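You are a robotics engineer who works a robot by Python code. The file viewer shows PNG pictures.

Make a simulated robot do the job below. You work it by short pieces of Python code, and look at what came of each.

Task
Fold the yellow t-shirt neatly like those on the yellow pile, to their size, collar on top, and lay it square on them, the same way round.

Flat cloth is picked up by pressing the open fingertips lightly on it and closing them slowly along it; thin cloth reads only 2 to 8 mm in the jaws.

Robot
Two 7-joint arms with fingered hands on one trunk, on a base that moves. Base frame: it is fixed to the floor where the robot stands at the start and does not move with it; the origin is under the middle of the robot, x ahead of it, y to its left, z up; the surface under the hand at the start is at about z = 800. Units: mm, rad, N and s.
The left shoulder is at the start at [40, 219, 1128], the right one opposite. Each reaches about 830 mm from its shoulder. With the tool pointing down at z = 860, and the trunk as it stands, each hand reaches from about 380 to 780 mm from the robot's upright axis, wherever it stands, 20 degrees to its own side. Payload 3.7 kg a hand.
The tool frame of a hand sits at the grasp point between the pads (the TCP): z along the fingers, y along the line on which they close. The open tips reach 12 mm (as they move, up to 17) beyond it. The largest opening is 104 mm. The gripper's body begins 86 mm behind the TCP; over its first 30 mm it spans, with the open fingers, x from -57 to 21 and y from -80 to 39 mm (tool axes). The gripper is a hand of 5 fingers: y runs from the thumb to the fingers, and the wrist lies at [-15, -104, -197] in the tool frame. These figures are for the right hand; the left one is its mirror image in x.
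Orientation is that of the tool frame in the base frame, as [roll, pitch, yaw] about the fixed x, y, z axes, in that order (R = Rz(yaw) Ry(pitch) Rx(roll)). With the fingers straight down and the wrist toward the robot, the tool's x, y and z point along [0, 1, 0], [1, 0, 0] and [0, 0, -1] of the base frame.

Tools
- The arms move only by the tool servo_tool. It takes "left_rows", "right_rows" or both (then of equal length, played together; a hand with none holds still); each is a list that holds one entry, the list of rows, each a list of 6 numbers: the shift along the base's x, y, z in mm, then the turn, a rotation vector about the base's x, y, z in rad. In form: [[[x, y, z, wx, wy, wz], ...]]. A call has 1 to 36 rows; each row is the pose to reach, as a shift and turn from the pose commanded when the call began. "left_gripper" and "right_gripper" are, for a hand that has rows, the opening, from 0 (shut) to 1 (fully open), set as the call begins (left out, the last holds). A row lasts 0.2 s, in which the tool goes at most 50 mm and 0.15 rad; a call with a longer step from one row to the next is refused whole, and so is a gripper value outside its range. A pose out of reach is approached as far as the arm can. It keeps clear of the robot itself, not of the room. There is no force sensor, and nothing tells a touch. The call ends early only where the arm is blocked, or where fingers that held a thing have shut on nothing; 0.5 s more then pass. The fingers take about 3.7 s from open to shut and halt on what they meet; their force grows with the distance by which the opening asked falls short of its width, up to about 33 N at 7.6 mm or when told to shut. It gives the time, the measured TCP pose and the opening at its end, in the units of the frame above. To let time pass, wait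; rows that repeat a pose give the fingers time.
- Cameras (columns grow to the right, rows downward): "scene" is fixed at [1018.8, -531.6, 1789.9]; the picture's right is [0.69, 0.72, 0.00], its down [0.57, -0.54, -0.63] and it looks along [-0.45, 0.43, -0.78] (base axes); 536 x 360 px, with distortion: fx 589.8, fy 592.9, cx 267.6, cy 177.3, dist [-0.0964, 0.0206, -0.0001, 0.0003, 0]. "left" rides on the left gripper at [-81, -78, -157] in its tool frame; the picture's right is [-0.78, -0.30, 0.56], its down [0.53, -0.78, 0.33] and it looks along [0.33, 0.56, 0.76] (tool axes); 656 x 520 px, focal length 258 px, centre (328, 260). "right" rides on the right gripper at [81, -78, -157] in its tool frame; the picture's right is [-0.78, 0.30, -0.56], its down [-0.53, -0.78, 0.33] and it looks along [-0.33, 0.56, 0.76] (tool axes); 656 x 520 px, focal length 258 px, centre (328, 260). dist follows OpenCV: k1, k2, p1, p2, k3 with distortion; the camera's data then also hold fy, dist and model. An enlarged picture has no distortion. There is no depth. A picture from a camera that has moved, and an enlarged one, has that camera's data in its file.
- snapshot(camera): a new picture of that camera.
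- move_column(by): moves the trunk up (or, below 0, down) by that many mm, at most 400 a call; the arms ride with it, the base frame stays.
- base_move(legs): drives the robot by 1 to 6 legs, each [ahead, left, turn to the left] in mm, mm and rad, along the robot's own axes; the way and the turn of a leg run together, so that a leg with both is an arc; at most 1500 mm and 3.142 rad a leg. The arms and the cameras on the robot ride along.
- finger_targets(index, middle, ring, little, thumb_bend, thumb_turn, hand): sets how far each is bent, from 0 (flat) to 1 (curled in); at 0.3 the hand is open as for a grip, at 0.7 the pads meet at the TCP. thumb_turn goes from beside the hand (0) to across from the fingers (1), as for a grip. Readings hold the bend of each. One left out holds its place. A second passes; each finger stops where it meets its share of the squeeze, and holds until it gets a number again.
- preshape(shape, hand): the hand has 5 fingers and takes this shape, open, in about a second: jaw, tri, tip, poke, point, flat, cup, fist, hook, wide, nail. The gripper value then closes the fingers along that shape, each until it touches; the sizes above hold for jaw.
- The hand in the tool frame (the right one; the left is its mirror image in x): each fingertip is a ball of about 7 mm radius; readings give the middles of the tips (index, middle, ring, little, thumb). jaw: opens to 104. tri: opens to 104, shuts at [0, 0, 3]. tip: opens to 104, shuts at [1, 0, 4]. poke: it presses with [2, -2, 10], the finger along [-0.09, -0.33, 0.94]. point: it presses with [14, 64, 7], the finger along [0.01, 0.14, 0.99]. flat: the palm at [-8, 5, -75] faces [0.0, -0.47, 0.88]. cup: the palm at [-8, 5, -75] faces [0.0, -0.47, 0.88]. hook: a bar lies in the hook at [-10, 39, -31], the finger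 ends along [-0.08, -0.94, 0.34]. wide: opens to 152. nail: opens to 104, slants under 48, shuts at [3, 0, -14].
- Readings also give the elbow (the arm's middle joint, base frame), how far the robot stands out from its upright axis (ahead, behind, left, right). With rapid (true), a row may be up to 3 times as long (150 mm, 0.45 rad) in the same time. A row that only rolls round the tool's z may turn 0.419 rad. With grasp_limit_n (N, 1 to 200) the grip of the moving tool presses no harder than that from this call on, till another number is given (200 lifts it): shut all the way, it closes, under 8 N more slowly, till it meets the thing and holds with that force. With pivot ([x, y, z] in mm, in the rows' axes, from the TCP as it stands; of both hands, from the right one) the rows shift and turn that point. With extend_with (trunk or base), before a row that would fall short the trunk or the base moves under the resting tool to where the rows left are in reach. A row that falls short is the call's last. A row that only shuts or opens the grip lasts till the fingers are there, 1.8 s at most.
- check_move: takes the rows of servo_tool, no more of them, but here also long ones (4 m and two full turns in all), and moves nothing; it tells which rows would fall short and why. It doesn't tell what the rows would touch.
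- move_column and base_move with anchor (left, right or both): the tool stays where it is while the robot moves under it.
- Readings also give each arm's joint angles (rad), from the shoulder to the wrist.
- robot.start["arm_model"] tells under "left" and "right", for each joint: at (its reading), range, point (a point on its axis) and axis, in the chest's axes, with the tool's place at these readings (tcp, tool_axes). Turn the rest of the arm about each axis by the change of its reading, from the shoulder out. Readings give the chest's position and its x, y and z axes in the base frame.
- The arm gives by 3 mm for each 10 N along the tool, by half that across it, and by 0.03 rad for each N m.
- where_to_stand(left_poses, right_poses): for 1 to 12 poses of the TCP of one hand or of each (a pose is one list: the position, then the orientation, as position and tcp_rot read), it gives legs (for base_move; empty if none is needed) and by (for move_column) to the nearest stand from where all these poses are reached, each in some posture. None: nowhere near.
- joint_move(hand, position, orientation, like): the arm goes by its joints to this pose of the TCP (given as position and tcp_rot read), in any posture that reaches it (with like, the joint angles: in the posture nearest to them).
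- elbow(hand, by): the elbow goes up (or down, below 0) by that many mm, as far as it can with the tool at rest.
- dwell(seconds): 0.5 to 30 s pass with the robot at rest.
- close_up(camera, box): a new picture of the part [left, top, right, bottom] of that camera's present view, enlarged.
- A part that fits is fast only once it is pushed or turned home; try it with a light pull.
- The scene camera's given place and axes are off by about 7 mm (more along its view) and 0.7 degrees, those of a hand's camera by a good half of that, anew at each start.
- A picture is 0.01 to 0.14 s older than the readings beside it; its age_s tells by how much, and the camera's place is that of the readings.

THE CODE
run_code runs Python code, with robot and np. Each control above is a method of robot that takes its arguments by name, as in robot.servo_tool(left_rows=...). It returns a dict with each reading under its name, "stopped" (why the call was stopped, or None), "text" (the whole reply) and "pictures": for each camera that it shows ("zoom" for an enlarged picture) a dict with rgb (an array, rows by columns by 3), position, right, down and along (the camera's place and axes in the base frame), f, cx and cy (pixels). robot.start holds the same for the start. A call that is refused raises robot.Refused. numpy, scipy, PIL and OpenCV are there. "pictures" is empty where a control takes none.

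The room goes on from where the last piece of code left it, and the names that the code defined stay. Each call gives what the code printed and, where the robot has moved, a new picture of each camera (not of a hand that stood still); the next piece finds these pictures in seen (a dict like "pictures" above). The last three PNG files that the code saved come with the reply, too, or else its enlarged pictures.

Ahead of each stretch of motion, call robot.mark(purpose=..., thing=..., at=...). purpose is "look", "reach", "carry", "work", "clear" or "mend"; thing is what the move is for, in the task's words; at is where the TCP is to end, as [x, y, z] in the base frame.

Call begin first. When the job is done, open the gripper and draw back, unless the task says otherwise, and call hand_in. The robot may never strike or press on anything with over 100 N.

Request:
begin()

```text
The code runs in /workdir/runs/start0.
t: 0.0
left_position: [529.5, 175.8, 1020.9]
left_tcp_rot: [-3.138, 0.003, 1.564]
left_width: 103.5
left_shape: jaw
left_bend: [0.3, 0.3, 0.3, 0.3, 0.3, 0.97]
left_fingertips: [[-5.9, 58.8, 3.0], [10.5, 59.9, 3.8], [28.0, 59.8, 0.2], [42.5, 57.1, -19.1], [0.6, -58.7, 2.0]]
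left_joint angles: [1.318, 0.696, -0.92, 1.871, 0.948, -1.723, 0.897]
left_elbow: [288.9, 410.1, 1075.9]
right_position: [520.8, -264.0, 1032.1]
right_tcp_rot: [-3.131, 0.002, 1.574]
right_width: 103.8
right_shape: jaw
right_bend: [0.3, 0.3, 0.3, 0.3, 0.3, 0.97]
right_fingertips: [[6.4, 57.3, 3.4], [-10.5, 59.1, 4.9], [-28.2, 59.5, 0.2], [-42.6, 56.3, -19.0], [-0.4, -58.1, 1.8]]
right_joint angles: [1.189, 0.852, -0.686, 1.874, -2.145, 1.738, -2.461]
right_elbow: [248.9, -448.9, 1061.0]
trunk travel left (down, up): [-365.0, 106.0]
robot x, y, heading: [-1.3, -0.7, 0.0]
stands out: [610.0, 360.0, 490.0, 530.0]
chest position: [2.8, -0.3, 1127.3]
chest axes: [[1.0, 0.0, -0.0023], [0.0, 1.0, 0.0003], [0.0023, -0.0003, 1.0]]
at 0 s; pictures: scene, right, left
```

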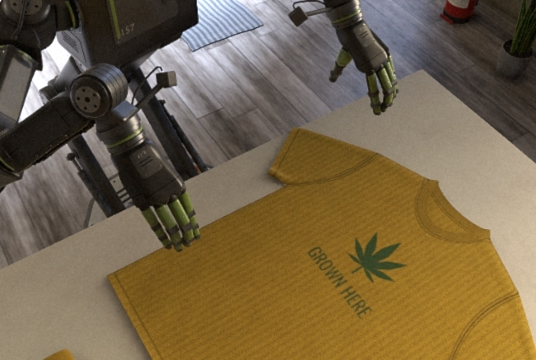

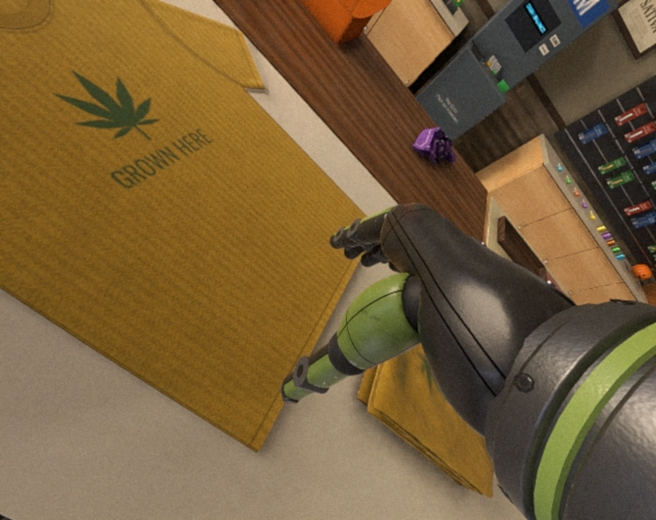

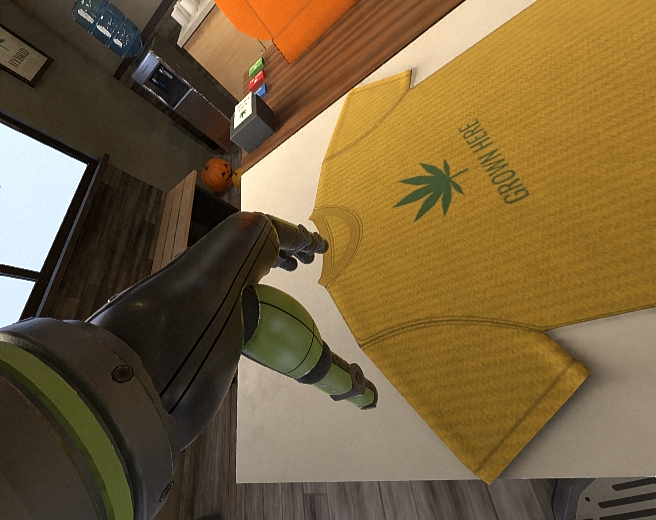

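```python
import numpy as np, cv2, json
from PIL import Image
S=robot.start
print(S.keys())
for k,p in S['pictures'].items():
    print(k,{a:(b if a!='rgb' else b.shape) for a,b in p.items()})
print(S['arm_model'])
for k,p in S['pictures'].items():
    Image.fromarray(p['rgb']).resize((p['rgb'].shape[1]*2,p['rgb'].shape[0]*2),Image.LANCZOS).save(f'{k}0.png')
```

```text
dict_keys(['stopped', 'text', 't', 'left_position', 'left_tcp_rot', 'left_width', 'left_shape', 'left_bend', 'left_fingertips', 'left_joint angles', 'left_elbow', 'right_position', 'right_tcp_rot', 'right_width', 'right_shape', 'right_bend', 'right_fingertips', 'right_joint angles', 'right_elbow', 'trunk travel left (down, up)', 'robot x, y, heading', 'stands out', 'chest position', 'chest axes', 'pictures', 'arm_model'])
scene {'position': array([1018.8, -531.6, 1789.9]), 'right': array([0.6896, 0.7242, 0.    ]), 'down': array([ 0.5653, -0.5383, -0.6251]), 'along': array([-0.4526,  0.431 , -0.7806]), 'f': 589.8, 'cx': 267.6, 'cy': 177.3, 'fy': 592.9, 'dist': array([-0.0964,  0.0206, -0.0001,  0.0003,  0.    ]), 'model': 'radial', 'age_s': 0.078, 'rgb': (360, 536, 3)}
right {'position': array([ 442.8, -182.5, 1189.9]), 'right': array([ 0.3036, -0.774 ,  0.5556]), 'down': array([-0.7781, -0.538 , -0.3244]), 'along': array([ 0.55  , -0.3339, -0.7655]), 'f': 258.5, 'cx': 328.0, 'cy': 260.0, 'age_s': 0.038, 'rgb': (520, 656, 3)}
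left {'position': array([ 451.1,   96.2, 1180. ]), 'right': array([-0.3024, -0.7766, -0.5526]), 'down': array([-0.7741,  0.5384, -0.3331]), 'along': array([ 0.5562,  0.327 , -0.764 ]), 'f': 258.5, 'cx': 328.0, 'cy': 260.0, 'age_s': 0.033, 'rgb': (520, 656, 3)}
{'left': {'at': [1.31737, 0.69621, -0.91961, 1.87099, 0.94789, -1.72247, 0.8964], 'range': [[-1.15192, 2.96706], [-0.40143, 2.56563], [-2.56563, 2.56563], [0.03491, 2.51327], [-2.86234, 2.86234], [-2.00713, 2.00713], [-3.00197, 3.00197]], 'point': [[37.4, 151.0, 0.6], [37.4, 219.5, 0.6], [108.1, 280.5, -17.6], [286.1, 410.7, -50.7], [341.2, 347.0, -5.2], [420.0, 193.2, 93.7], [453.2, 192.8, 49.8]], 'axis': [[0.0, -1.0, 0.0003], [0.2485, 0.0003, 0.9686], [-0.7432, -0.6412, 0.1909], [0.1788, -0.4654, -0.8668], [-0.3961, 0.7724, -0.4964], [-0.6271, -0.6225, -0.4683], [-0.6031, 0.0076, 0.7976]], 'slides': [False, False, False, False, False, False, False], 'tcp': [524.7, 176.6, -103.3], 'tool_axes': [[0.0066, 1.0, -0.0046], [1.0, -0.0066, 0.0017], [0.0017, -0.0046, -1.0]]}, 'right': {'at': [1.18927, 0.85085, -0.68574, 1.87396, -2.14553, 1.73835, -2.46144], 'range': [[-1.15192, 2.96706], [-0.40143, 2.56563], [-2.56563, 2.56563], [0.03491, 2.51327], [-2.86234, 2.86234], [-2.00713, 2.00713], [-3.00197, 3.00197]], 'point': [[37.4, -150.2, 0.7], [37.4, -218.8, 0.7], [95.7, -290.3, -22.5], [246.3, -448.9, -65.8], [310.4, -402.4, -11.8], [412.5, -278.3, 105.8], [445.3, -278.3, 61.7]], 'axis': [[0.0, -1.0, 0.0003], [-0.3703, -0.0003, -0.9289], [0.6125, -0.7519, -0.2439], [-0.3061, -0.51, 0.8038], [0.5128, 0.6231, 0.5906], [-0.5068, 0.775, -0.3776], [0.5977, 0.0003, -0.8017]], 'slides': [False, False, False, False, False, False, False], 'tcp': [515.8, -263.4, -92.1], 'tool_axes': [[-0.0033, 1.0, -0.0021], [1.0, 0.0033, -0.0051],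 [-0.0051, -0.0022, -1.0]]}}
at 0 s; pictures: scene0.png, right0.png, left0.png
```

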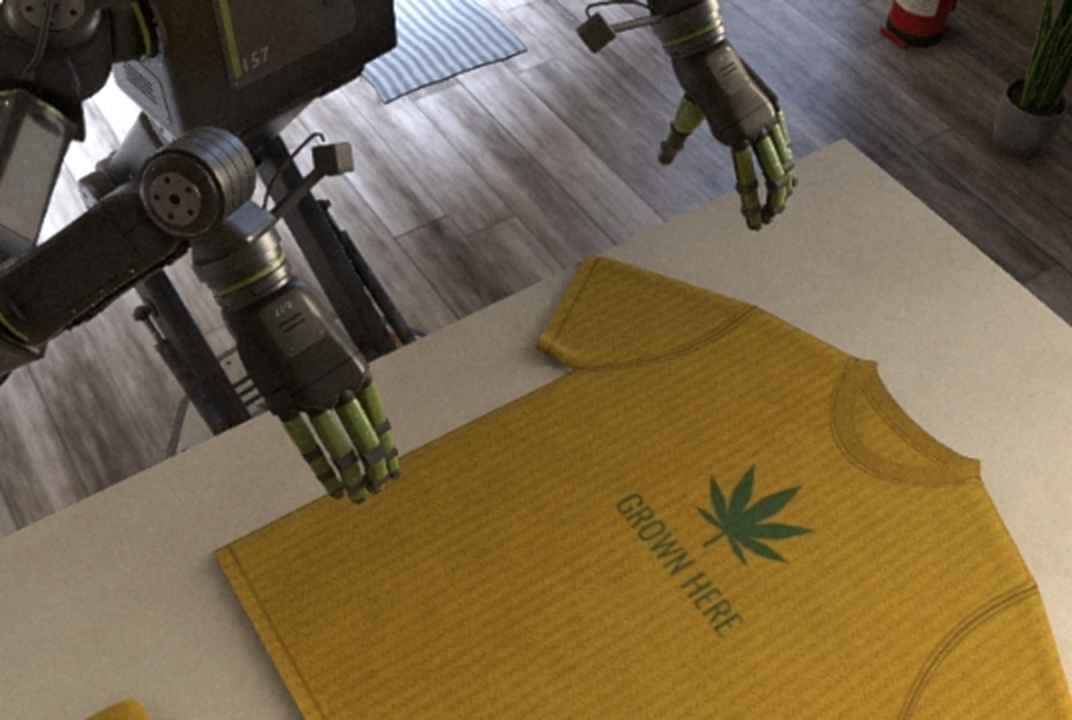

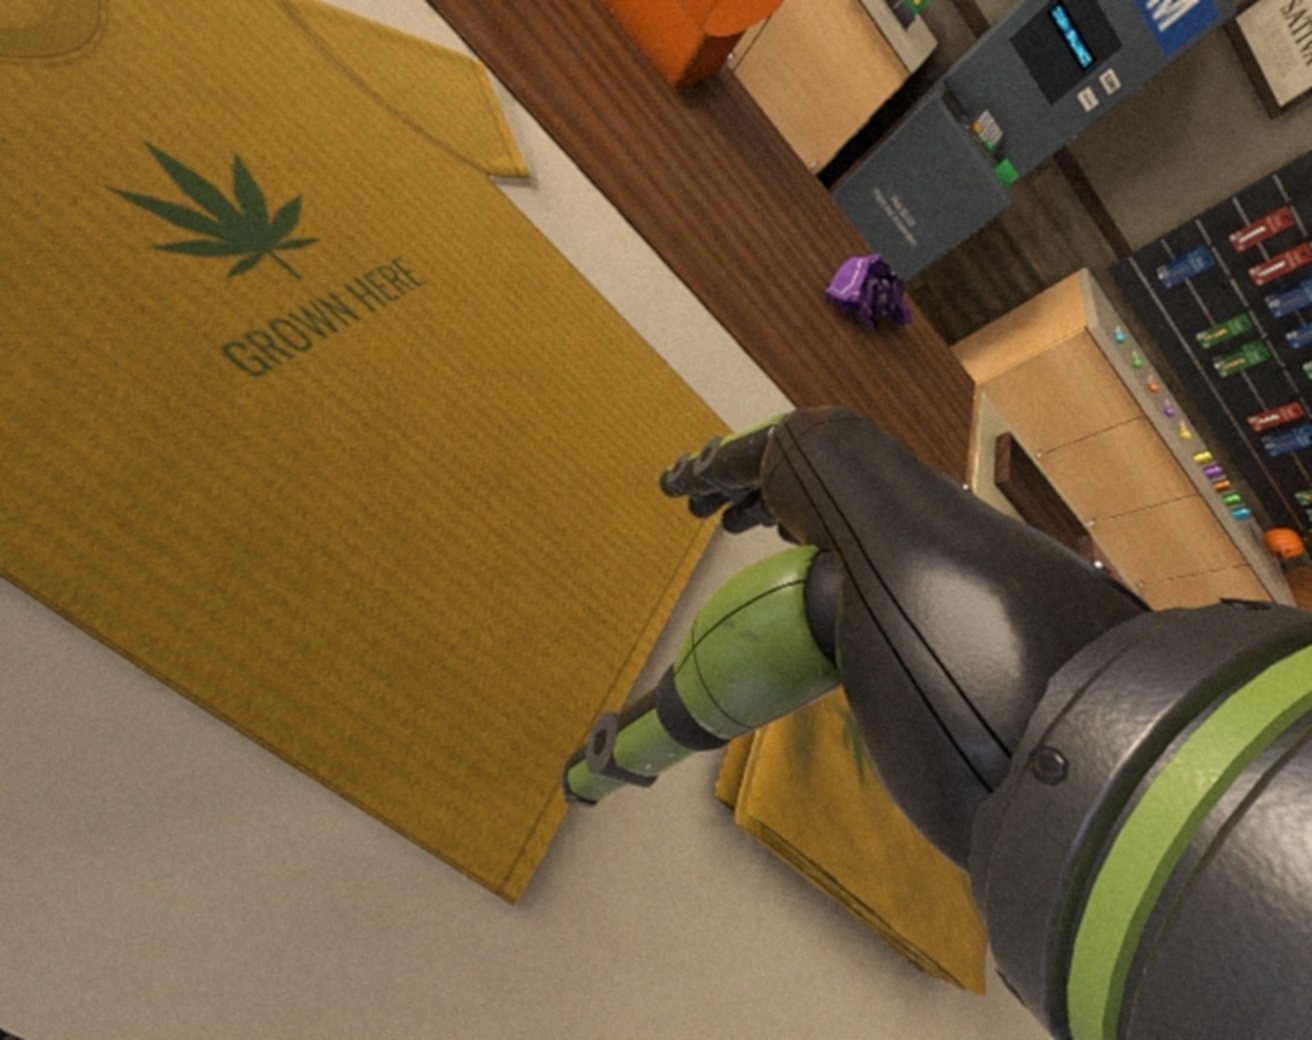

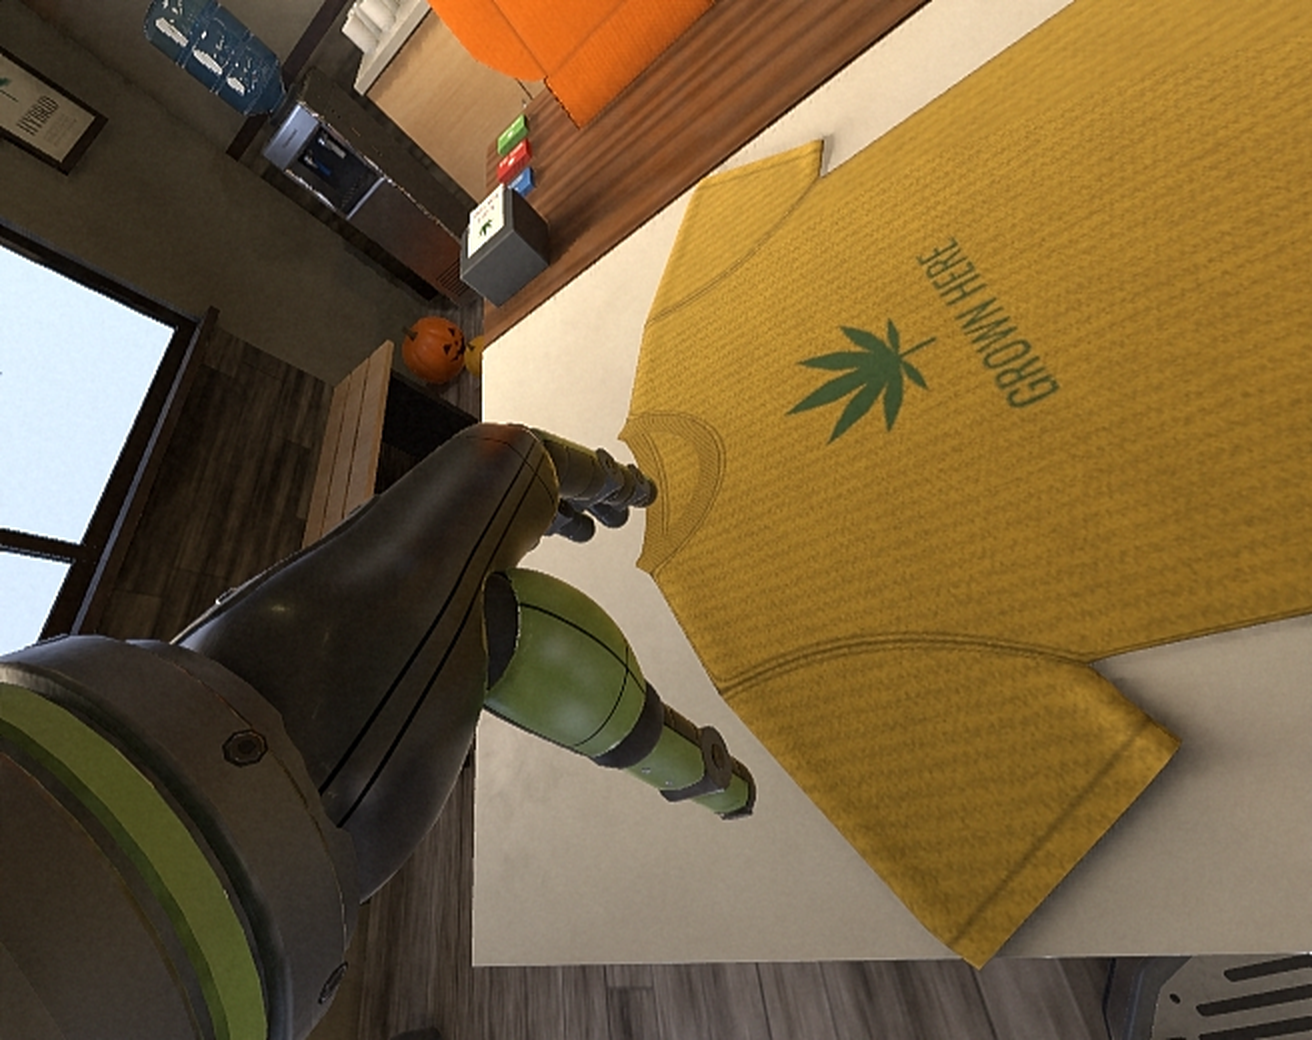

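```python
from PIL import ImageDraw
def proj(p,P):
    P=np.asarray(P,float); d=P-p['position']
    x=d@p['right'];y=d@p['down'];z=d@p['along']
    z=np.where(z<1,np.nan,z)
    x=x/z;y=y/z
    if p.get('dist') is not None:
        k1,k2,p1,p2,k3=p['dist'];r2=x*x+y*y
        f=1+k1*r2+k2*r2*r2+k3*r2**3
        x,y=x*f+2*p1*x*y+p2*(r2+2*x*x),y*f+p1*(r2+2*y*y)+2*p2*x*y
    return np.stack([p['cx']+p['f']*x,p['cy']+p.get('fy',p['f'])*y],-1)
def ray(p,u,v):
    x=(u-p['cx'])/p['f'];y=(v-p['cy'])/p.get('fy',p['f'])
    if p.get('dist') is not None:
        q=cv2.undistortPoints(np.array([[[x,y]]],float),np.eye(3),np.array(p['dist']))[0,0];x,y=q
    d=p['along']+x*p['right']+y*p['down'];return d/np.linalg.norm(d)
def onz(p,u,v,z=800):
    d=ray(p,u,v);return p['position']+d*(z-p['position'][2])/d[2]
def tri(*obs):
    A=np.zeros((3,3));b=np.zeros(3)
    for p,u,v in obs:
        d=ray(p,u,v);M=np.eye(3)-np.outer(d,d);A+=M;b+=M@p['position']
    X=np.linalg.solve(A,b)
    return X,[round(float(np.linalg.norm(np.cross(X-p['position'],ray(p,u,v)))),1) for p,u,v in obs]
def top(p,z=800,xr=(250,1250),yr=(-950,550),s=1.0,grid=100,name=None):
    xs=np.arange(xr[1],xr[0],-1/s);ys=np.arange(yr[1],yr[0],-1/s)
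    Y,X=np.meshgrid(ys,xs)
    uv=proj(p,np.stack([X,Y,np.full_like(X,z)],-1))
    uv=np.nan_to_num(uv,nan=-10).astype(np.float32)
    im=cv2.remap(p['rgb'],uv[...,0],uv[...,1],cv2.INTER_CUBIC)
    I=Image.fromarray(im)
    if grid:
        D=ImageDraw.Draw(I,'RGBA')
        for x in range(int(np.ceil(xr[0]/grid)*grid),xr[1],grid):
            D.line([(0,(xr[1]-x)*s),(I.width,(xr[1]-x)*s)],fill=(0,255,255,70));D.text((2,(xr[1]-x)*s),str(x),fill=(255,255,255,255))
        for y in range(int(np.ceil(yr[0]/grid)*grid),yr[1],grid):
            D.line([((yr[1]-y)*s,0),((yr[1]-y)*s,I.height)],fill=(0,255,255,70));D.text(((yr[1]-y)*s+2,2),str(y),fill=(255,255,255,255))
    if name:I.save(name)
    return I
P0=S['pictures']
for k in P0: top(P0[k],name=f'top_{k}.png')
sc,R0,L0=P0['scene'],P0['right'],P0['left']
print('stem',tri((sc,708/2,546/2),(R0,297/2,275/2),(L0,932/2,339/2)))
print('leaf tip',tri((sc,800/2,486/2),(R0,108/2,187/2),(L0,787/2,414/2)))
print('hem corner',tri((sc,215/2,552/2),(R0,514/2,903/2)))
print('sleeve',tri((sc,590/2,257/2),(L0,979/2,967/2)))
print('sleeve',tri((sc,537/2,346/2),(L0,1181/2,743/2)))
print('table',tri((sc,844/2,139/2),(L0,473/2,966/2)))
print('far sleeve',tri((R0,529/2,177/2),(L0,823/2,140/2)))
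print('far sleeve',tri((R0,484/2,63/2),(L0,697/2,183/2)))
```

```text
stem (array([722.716304  , -13.34483498, 794.57836502]), [9.2, 11.6, 3.2])
leaf tip (array([732.21865979, 111.29856614, 779.01931804]), [9.7, 26.4, 20.8])
hem corner (array([ 401.24698359, -368.07850805,  783.24706835]), [4.0, 4.0])
sleeve (array([359.64592098, 187.99790947, 759.97437651]), [0.9, 0.9])
sleeve (array([427.99590908,  34.08461441, 783.25151034]), [0.3, 0.3])
table (array([450.90133995, 565.88312307, 790.23838189]), [10.2, 10.2])
far sleeve (array([977.33641927, -67.719615  , 821.20136094]), [1.2, 1.2])
far sleeve (array([1087.38938073,   43.59067981,  815.56464488]), [1.7, 1.7])
at 0 s; pictures: top_scene.png, top_right.png, top_left.png
```

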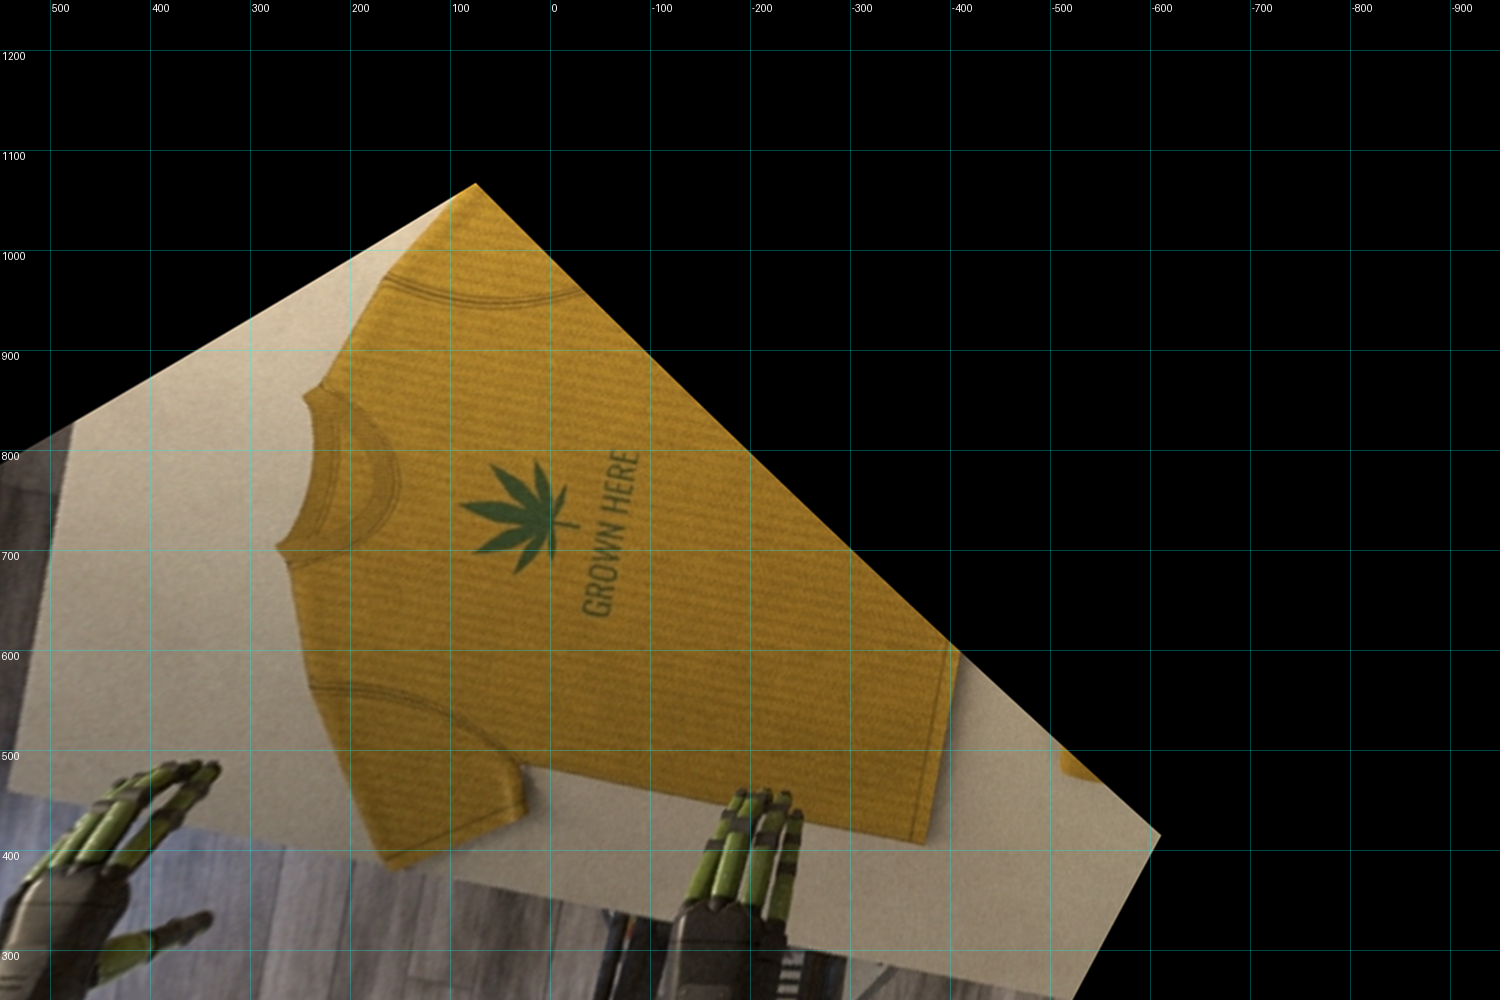

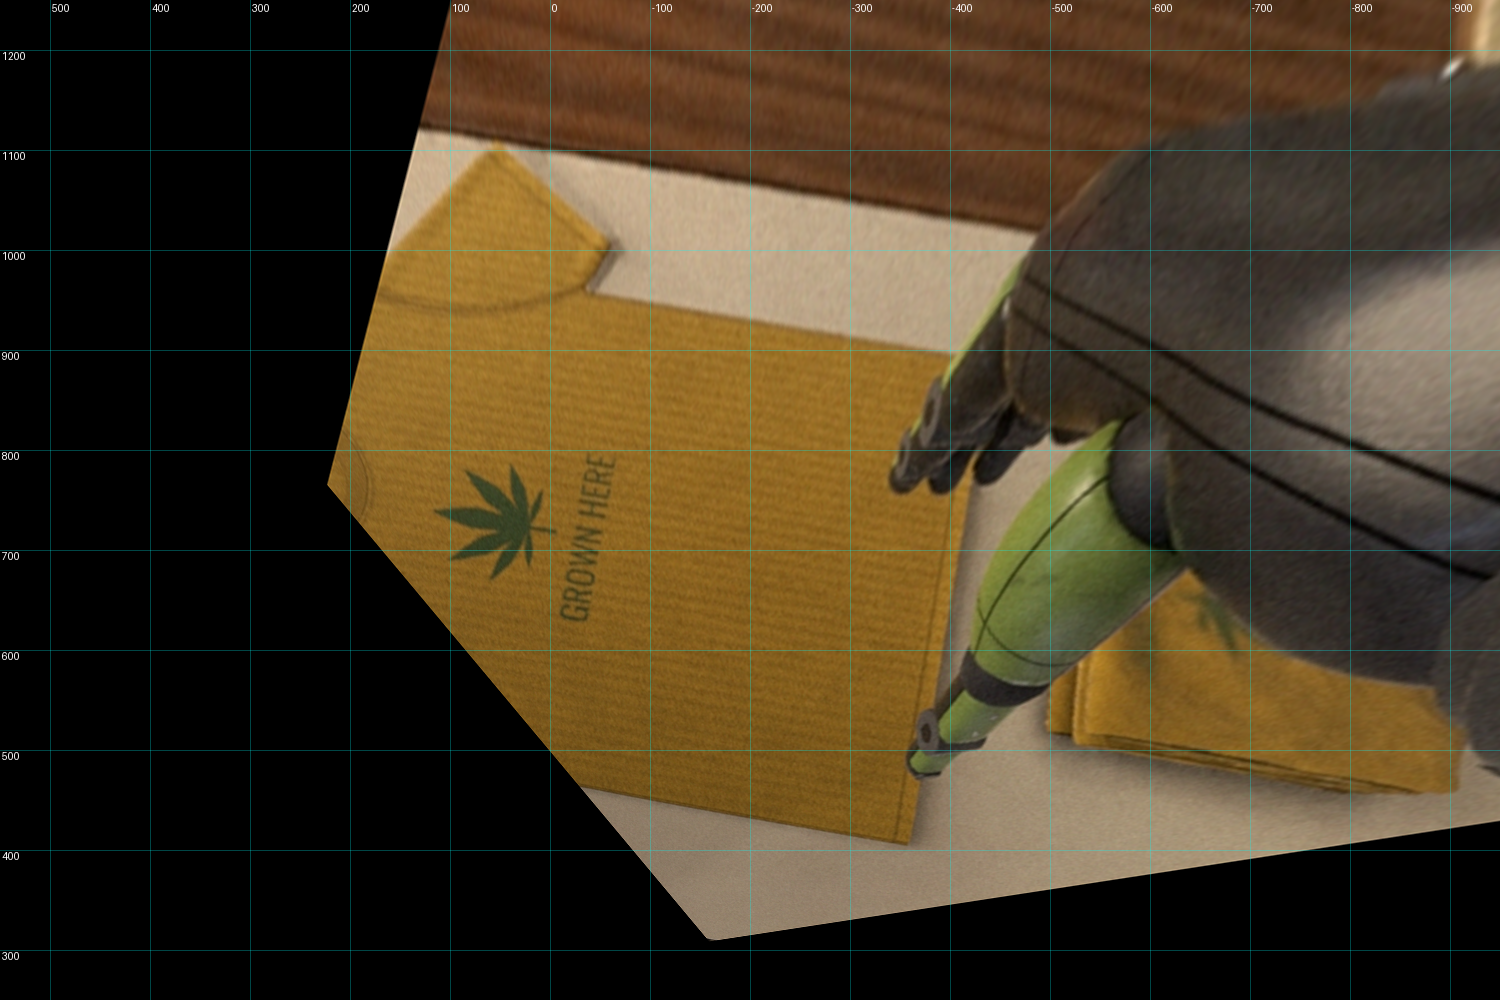

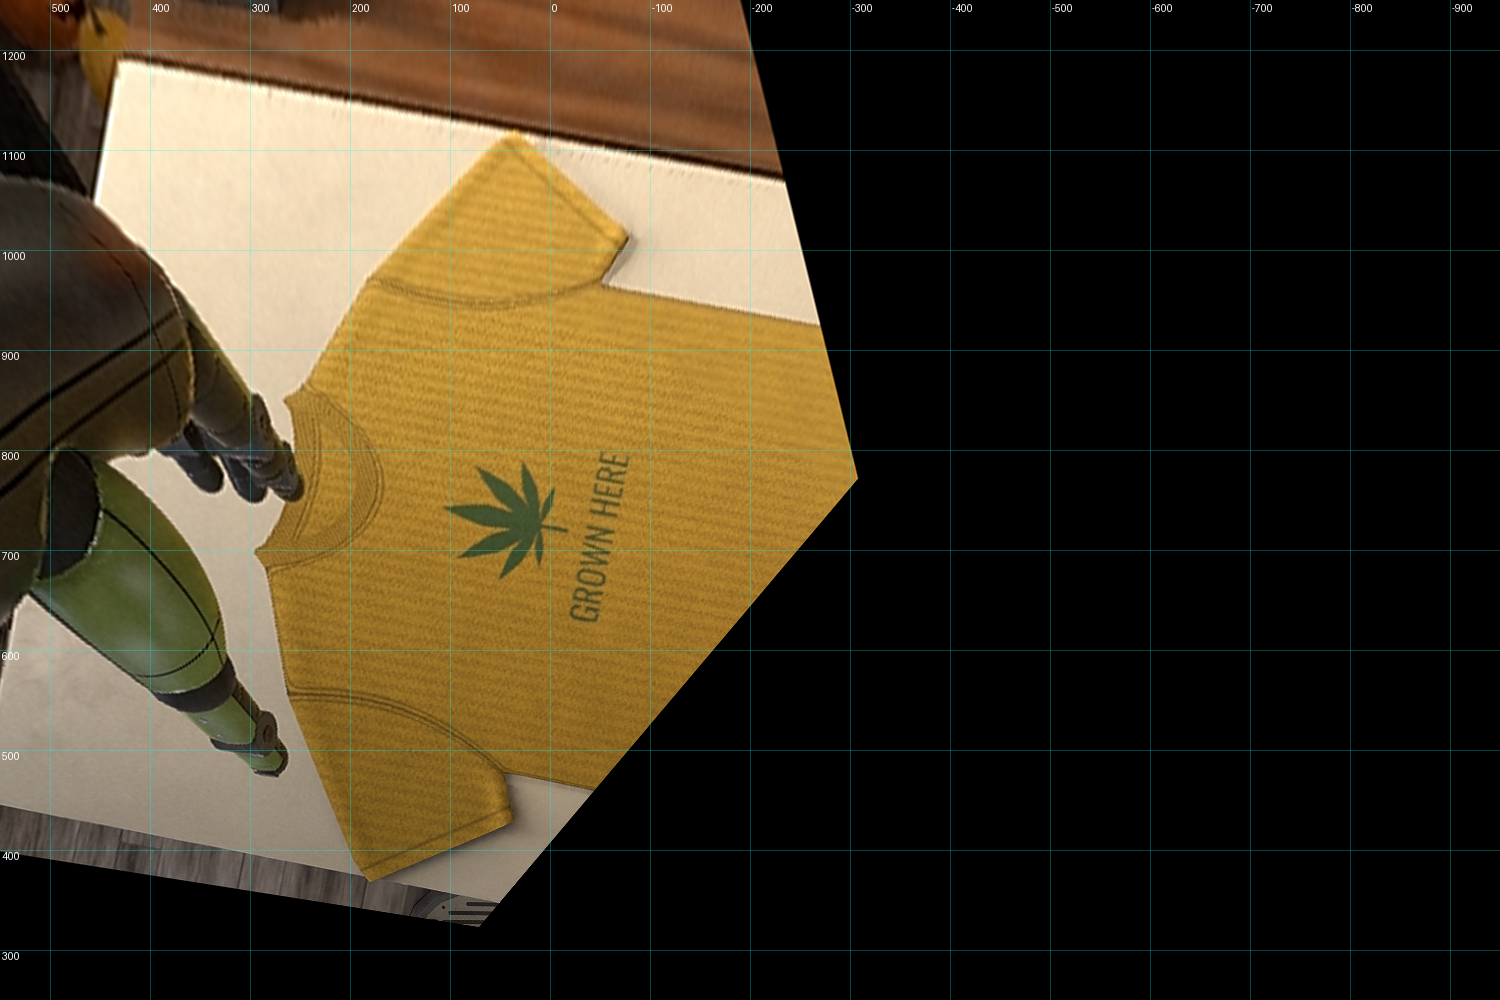

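```python
a=robot.close_up(camera='right',box=[340,320,520,510])
b=robot.close_up(camera='scene',box=[0,300,120,360])
c=robot.close_up(camera='scene',box=[380,150,536,280])
print(a['text'])
```

```text
2.74 times; it has an f, cx and cy of its own
at 0 s; pictures: 002_zoom.png, 003_zoom.png, 004_zoom.png
```

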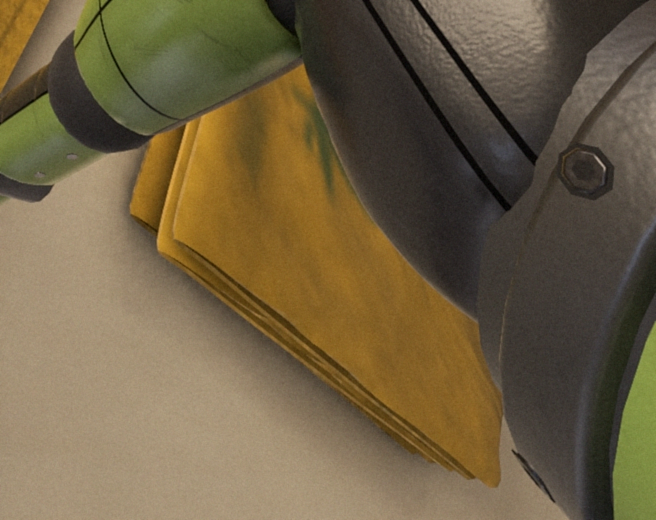

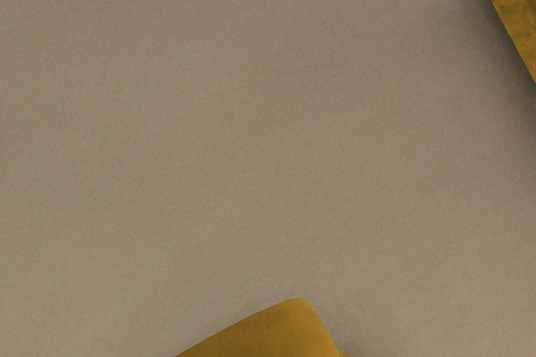

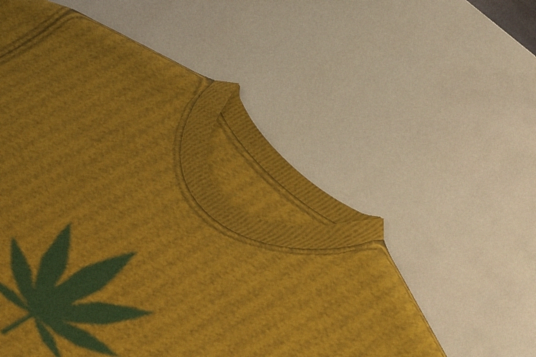

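```python
from scipy.spatial.transform import Rotation as Rot
def RM(rpy): return Rot.from_euler('xyz',rpy).as_matrix()
Rr=RM(S['right_tcp_rot']);Rl=RM(S['left_tcp_rot'])
CAM={}
for h,R in (('right',Rr),('left',Rl)):
    p=P0[h];CAM[h]=dict(position=R.T@(p['position']-np.array(S[h+'_position'])),right=R.T@p['right'],down=R.T@p['down'],along=R.T@p['along'])
def camat(h,pos,R):
    c=CAM[h];return dict(position=np.array(pos)+R@c['position'],right=R@c['right'],down=R@c['down'],along=R@c['along'],f=258.5,cx=328.,cy=260.)
pile=np.array([[500,-510,840],[450,-850,840],[720,-890,840],[770,-550,840]])
for pos,yaw in [((520,-450,1060),-0.6),((520,-500,1080),-0.7),((480,-520,1080),-0.6),((500,-560,1080),-0.5),((520,-480,1080),-0.9)]:
    R=Rot.from_rotvec([0,0,yaw]).as_matrix()@Rr
    print(pos,yaw,proj(camat('right',pos,R),pile).round().tolist())
    d=np.array(pos)-S['right_position']
    print(robot.check_move(right_rows=[[[*d,0,0,yaw]]])['text'])
```

```text
(520, -450, 1060) -0.6 [[281.0, 343.0], [424.0, 338.0], [404.0, 229.0], [281.0, 190.0]]
every row is in reach
right fingertips at the last pose, as now bent (base frame): [[570.0, -477.0, 1058.0], [561.0, -492.0, 1057.0], [552.0, -506.0, 1061.0], [542.0, -517.0, 1080.0], [470.0, -417.0, 1060.0]]
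(520, -500, 1080) -0.7 [[245.0, 349.0], [400.0, 326.0], [375.0, 216.0], [237.0, 188.0]]
every row is in reach
right fingertips at the last pose, as now bent (base frame): [[567.0, -532.0, 1078.0], [557.0, -546.0, 1077.0], [546.0, -559.0, 1081.0], [535.0, -569.0, 1100.0], [473.0, -462.0, 1080.0]]
(480, -520, 1080) -0.6 [[227.0, 324.0], [392.0, 326.0], [376.0, 215.0], [238.0, 171.0]]
every row is in reach
right fingertips at the last pose, as now bent (base frame): [[530.0, -547.0, 1078.0], [521.0, -562.0, 1077.0], [512.0, -576.0, 1081.0], [502.0, -587.0, 1100.0], [430.0, -487.0, 1080.0]]
(500, -560, 1080) -0.5 [[197.0, 340.0], [383.0, 353.0], [375.0, 235.0], [231.0, 179.0]]
every row is in reach
right fingertips at the last pose, as now bent (base frame): [[552.0, -582.0, 1078.0], [545.0, -598.0, 1077.0], [537.0, -613.0, 1081.0], [528.0, -625.0, 1100.0], [447.0, -532.0, 1080.0]]
(520, -480, 1080) -0.9 [[259.0, 340.0], [397.0, 292.0], [359.0, 188.0], [217.0, 182.0]]
every row is in reach
right fingertips at the last pose, as now bent (base frame): [[560.0, -521.0, 1078.0], [547.0, -533.0, 1077.0], [534.0, -543.0, 1081.0], [521.0, -551.0, 1100.0], [482.0, -434.0, 1080.0]]
at 0 s; pictures: scene
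```

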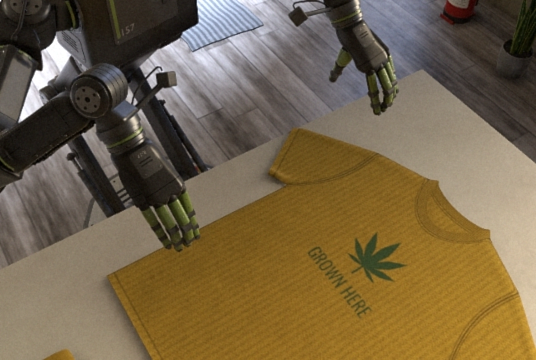

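```python
for pos,yaw in [((450,-620,1060),-0.7),((430,-640,1060),-0.6),((450,-600,1060),-0.95),((480,-640,1060),-0.85),((420,-600,1060),-0.9)]:
    R=Rot.from_rotvec([0,0,yaw]).as_matrix()@Rr
    print(pos,yaw,proj(camat('right',pos,R),pile).round().tolist())
    d=np.array(pos)-S['right_position']
    print(robot.check_move(right_rows=[[[*d,0,0,yaw]]])['text'][:200])
```

```text
(450, -620, 1060) -0.7 [[137.0, 319.0], [358.0, 304.0], [336.0, 183.0], [150.0, 132.0]]
every row is in reach
right fingertips at the last pose, as now bent (base frame): [[497.0, -652.0, 1058.0], [487.0, -666.0, 1057.0], [476.0, -679.0, 1061.0], [465.0, -689.0, 1080.0], [403.0, -582.0, 
(430, -640, 1060) -0.6 [[121.0, 293.0], [351.0, 307.0], [339.0, 186.0], [159.0, 119.0]]
every row is in reach
right fingertips at the last pose, as now bent (base frame): [[480.0, -667.0, 1058.0], [471.0, -682.0, 1057.0], [462.0, -696.0, 1061.0], [452.0, -707.0, 1080.0], [380.0, -607.0, 
(450, -600, 1060) -0.95 [[151.0, 337.0], [353.0, 273.0], [308.0, 155.0], [99.0, 137.0]]
every row is in reach
right fingertips at the last pose, as now bent (base frame): [[487.0, -643.0, 1058.0], [474.0, -654.0, 1057.0], [460.0, -664.0, 1061.0], [447.0, -671.0, 1080.0], [414.0, -552.0, 
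(480, -640, 1060) -0.85 [[118.0, 369.0], [351.0, 305.0], [314.0, 178.0], [96.0, 152.0]]
every row is in reach
right fingertips at the last pose, as now bent (base frame): [[522.0, -679.0, 1058.0], [509.0, -691.0, 1057.0], [497.0, -703.0, 1061.0], [484.0, -711.0, 1080.0], [440.0, -596.0, 
(420, -600, 1060) -0.9 [[142.0, 309.0], [350.0, 265.0], [310.0, 148.0], [106.0, 117.0]]
every row is in reach
right fingertips at the last pose, as now bent (base frame): [[460.0, -641.0, 1058.0], [447.0, -653.0, 1057.0], [434.0, -663.0, 1061.0], [421.0, -671.0, 1080.0], [382.0, -554.0,
at 0 s; pictures: scene
```

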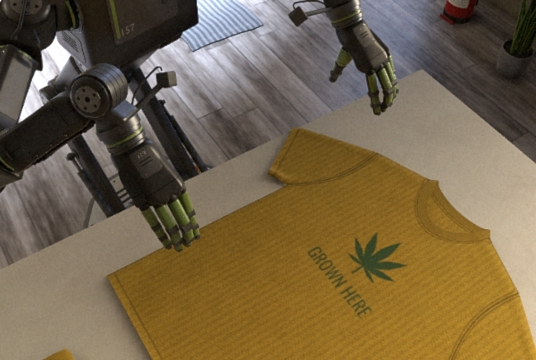

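```python
ST={k:S[k] for k in S if k!='pictures'}
CMD={'right':(np.array(S['right_position'],float),Rr.copy()),'left':(np.array(S['left_position'],float),Rl.copy())}
def show(r,keys=('position','tcp_rot','width','fingertips')):
    print('t',r.get('t'),'stopped',r.get('stopped'))
    for h in ('left','right'):
        print(h,[r.get(f'{h}_{k}') for k in keys])
def play(L=None,R=None,lg=None,rg=None,**kw):
    # L,R: lists of (pos,Rmat) absolute
    a={}
    for h,T,g in (('left',L,lg),('right',R,rg)):
        if T is None: continue
        p0,R0_=CMD[h]
        a[h+'_rows']=[[[*map(float,np.array(p)-p0),*map(float,Rot.from_matrix(M@R0_.T).as_rotvec())] for p,M in T]]
        if g is not None:a[h+'_gripper']=float(g)
    r=robot.servo_tool(**a,**kw)
    for h,T in (('left',L),('right',R)):
        if T is None: continue
        if r['stopped'] is None: CMD[h]=(np.array(T[-1][0],float),T[-1][1])
        else: CMD[h]=(np.array(r[h+'_position'],float),RM(r[h+'_tcp_rot']))
    ST.update({k:r[k] for k in r if k!='pictures'})
    return r
def seg(a,b,n,ease=True):
    out=[];w=Rot.from_matrix(b[1]@a[1].T).as_rotvec()
    for i in range(1,n+1):
        t=i/n
        if ease: t=0.5*t+0.5*(3*t*t-2*t**3)
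        out.append((np.array(a[0])*(1-t)+np.array(b[0])*t,Rot.from_rotvec(w*t).as_matrix()@a[1]))
    return out
def Rz(a): return Rot.from_rotvec([0,0,a]).as_matrix()
RD=np.array([[0,1,0],[1,0,0],[0,0,-1.]])
robot.mark(purpose='look',thing='yellow pile',at=[460,-660,1070])
r=play(R=seg(CMD['right'],(np.array([460,-660,1070.]),Rz(-0.75)@RD),11))
show(r);R1=r['pictures']['right']
top(R1,z=840,xr=(300,900),yr=(-1050,-350),s=1.8,grid=50,name='t1.png')
```

```text
t 3.5 stopped None
left [[529.3, 175.2, 1021.2], [-3.138, 0.003, 1.564], 103.5, [[-5.9, 58.8, 3.0], [10.5, 59.9, 3.8], [28.0, 59.8, 0.2], [42.5, 57.1, -19.1], [0.6, -58.7, 2.0]]]
right [[458.6, -660.4, 1071.5], [3.14, -0.002, 0.818], 103.8, [[6.4, 57.3, 3.4], [-10.5, 59.1, 4.9], [-28.2, 59.5, 0.2], [-42.6, 56.3, -19.0], [-0.4, -58.1, 1.8]]]
Traceback (most recent call last):
  File "code6", line 34, in <module>
    show(r);R1=r['pictures']['right']
               ~~~~~~~~~~~~~^^^^^^^^^
KeyError: 'right'
at 3 s; pictures: scene, right
```

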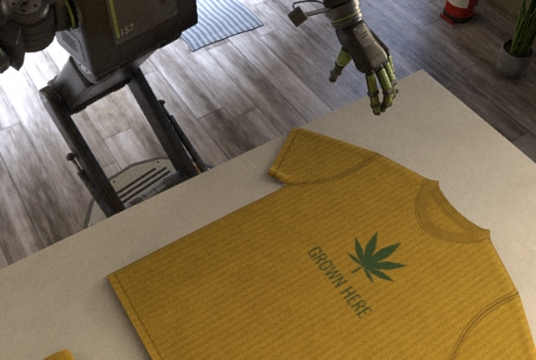

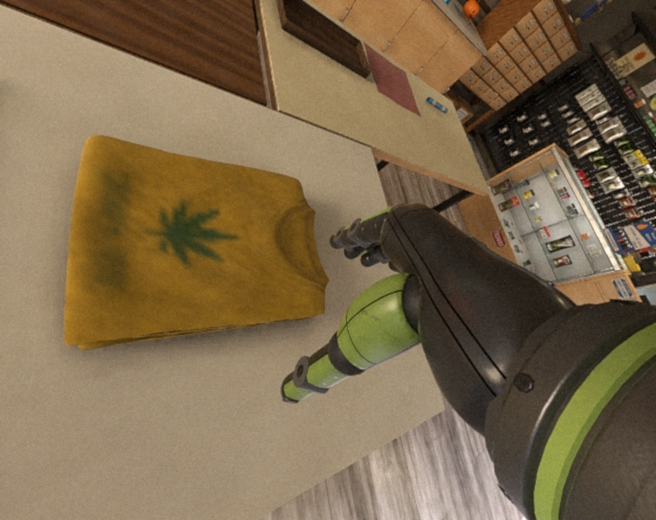

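```python
R1=seen['right'];sc1=seen['scene']
z1=robot.close_up(camera='right',box=[40,110,350,370]);Z1=z1['pictures']['zoom']
Image.fromarray(Z1['rgb']).resize((Z1['rgb'].shape[1]*2,Z1['rgb'].shape[0]*2),Image.LANCZOS).save('z1.png')
Za=a['pictures']['zoom'];Zb=b['pictures']['zoom']
top(Z1,z=840,xr=(350,850),yr=(-950,-420),s=2,grid=50,name='t1.png')
top(Za,z=840,xr=(350,850),yr=(-950,-420),s=2,grid=50,name='t2.png')
print(R1['position'])
```

```text
[ 455.8 -547.6 1228.6]
at 3 s; pictures: z1.png, t1.png, t2.png
```

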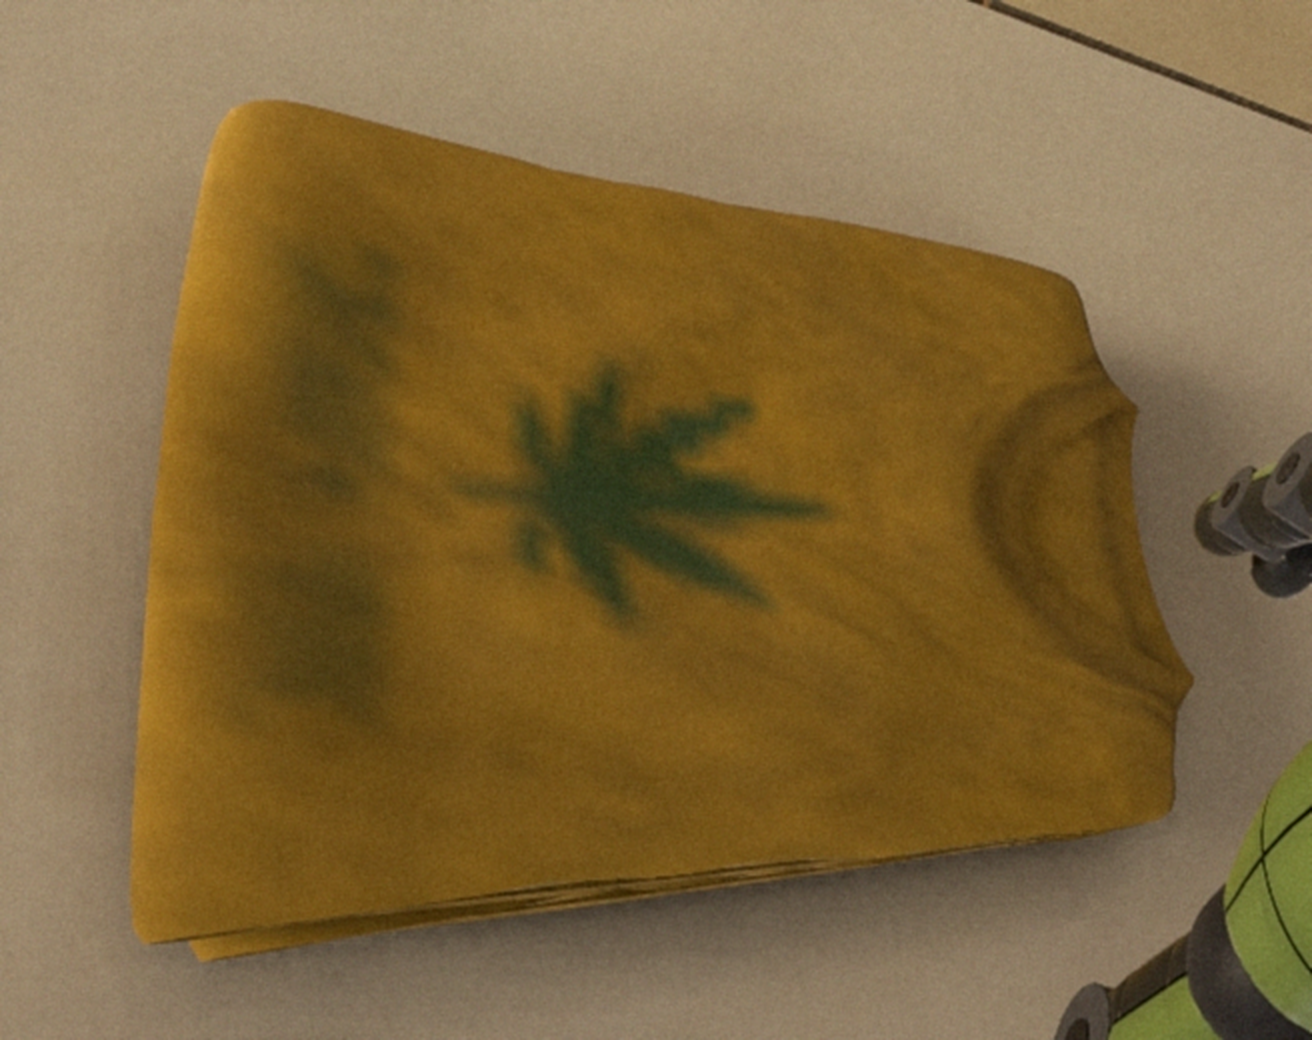

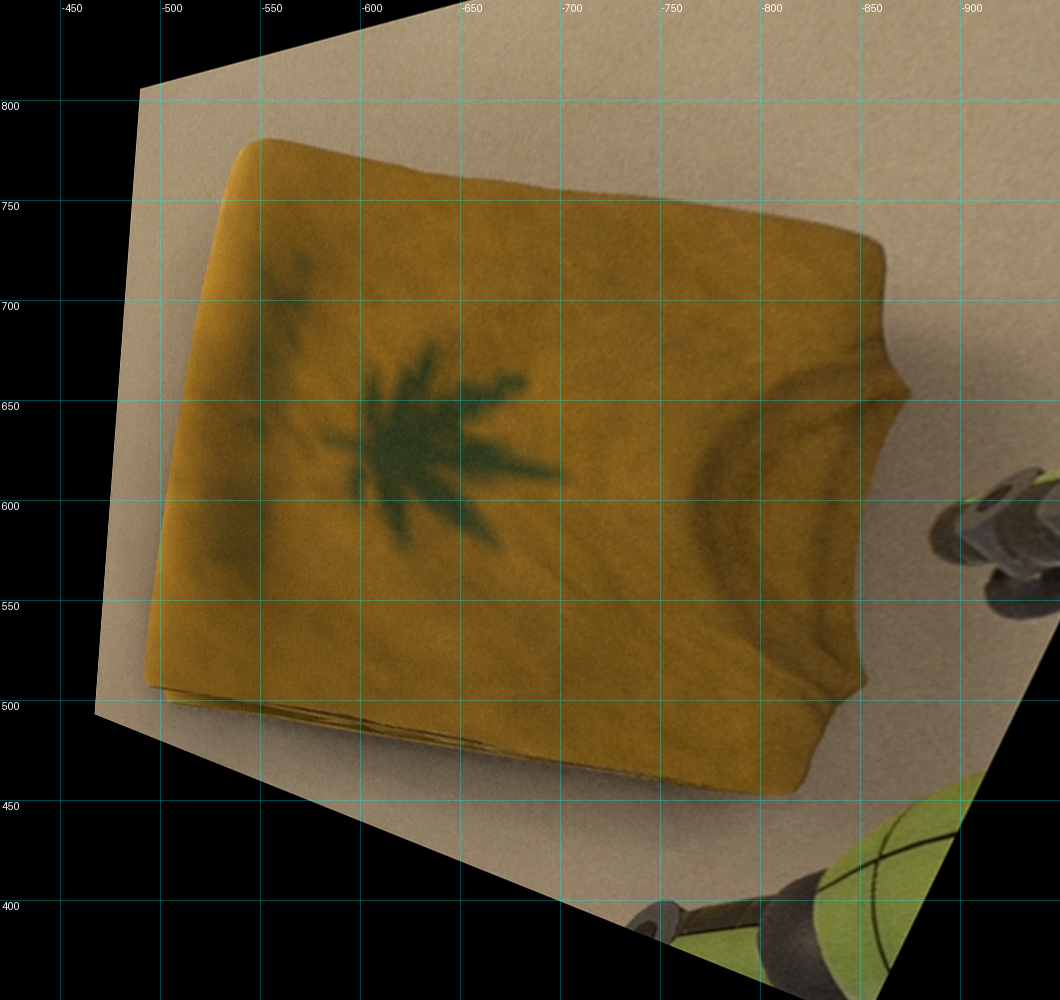

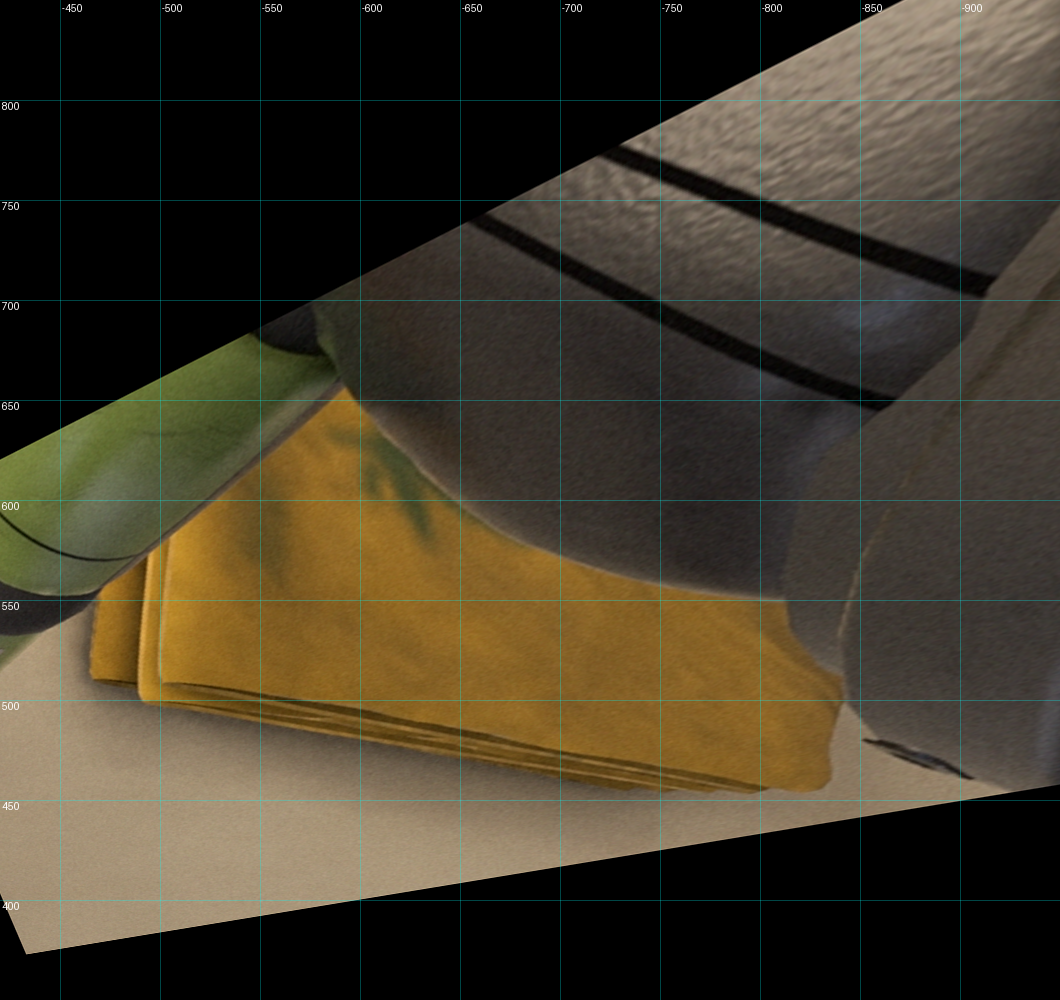

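```python
c1=robot.close_up(camera='scene',box=[0,0,300,240])['pictures']['zoom']
c2=robot.close_up(camera='scene',box=[80,255,200,345])['pictures']['zoom']
c3=robot.close_up(camera='left',box=[480,290,656,500])['pictures']['zoom']
for n,p in (('c1',c1),('c2',c2),('c3',c3)):
    Image.fromarray(p['rgb']).resize((p['rgb'].shape[1]*2,p['rgb'].shape[0]*2),Image.LANCZOS).save(n+'.png')
print(r['text'])
```

```text
t: 3.5
left_position: [529.3, 175.2, 1021.2]
left_tcp_rot: [-3.138, 0.003, 1.564]
left_width: 103.5
left_shape: jaw
left_bend: [0.3, 0.3, 0.3, 0.3, 0.3, 0.97]
left_fingertips: [[-5.9, 58.8, 3.0], [10.5, 59.9, 3.8], [28.0, 59.8, 0.2], [42.5, 57.1, -19.1], [0.6, -58.7, 2.0]]
left_joint angles: [1.316, 0.696, -0.92, 1.869, 0.948, -1.721, 0.894]
left_elbow: [288.1, 410.0, 1075.9]
right_position: [458.6, -660.4, 1071.5]
right_tcp_rot: [3.14, -0.002, 0.818]
right_width: 103.8
right_shape: jaw
right_bend: [0.3, 0.3, 0.3, 0.3, 0.3, 0.97]
right_fingertips: [[6.4, 57.3, 3.4], [-10.5, 59.1, 4.9], [-28.2, 59.5, 0.2], [-42.6, 56.3, -19.0], [-0.4, -58.1, 1.8]]
right_joint angles: [1.213, 1.299, -0.536, 1.227, -2.244, 1.585, -2.723]
right_elbow: [135.0, -522.0, 1111.1]
right joints allow a turn about the tool's z of: [1.571, -0.175]
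trunk travel left (down, up): [-365.0, 106.0]
robot x, y, heading: [-1.3, -0.7, 0.0]
stands out: [610.0, 360.0, 490.0, 740.0]
chest position: [1.8, -1.6, 1127.7]
chest axes: [[1.0, 0.0, -0.0017], [0.0, 1.0, 0.0014], [0.0017, -0.0014, 1.0]]
at 3 s; pictures: c1.png, c2.png, c3.png
```

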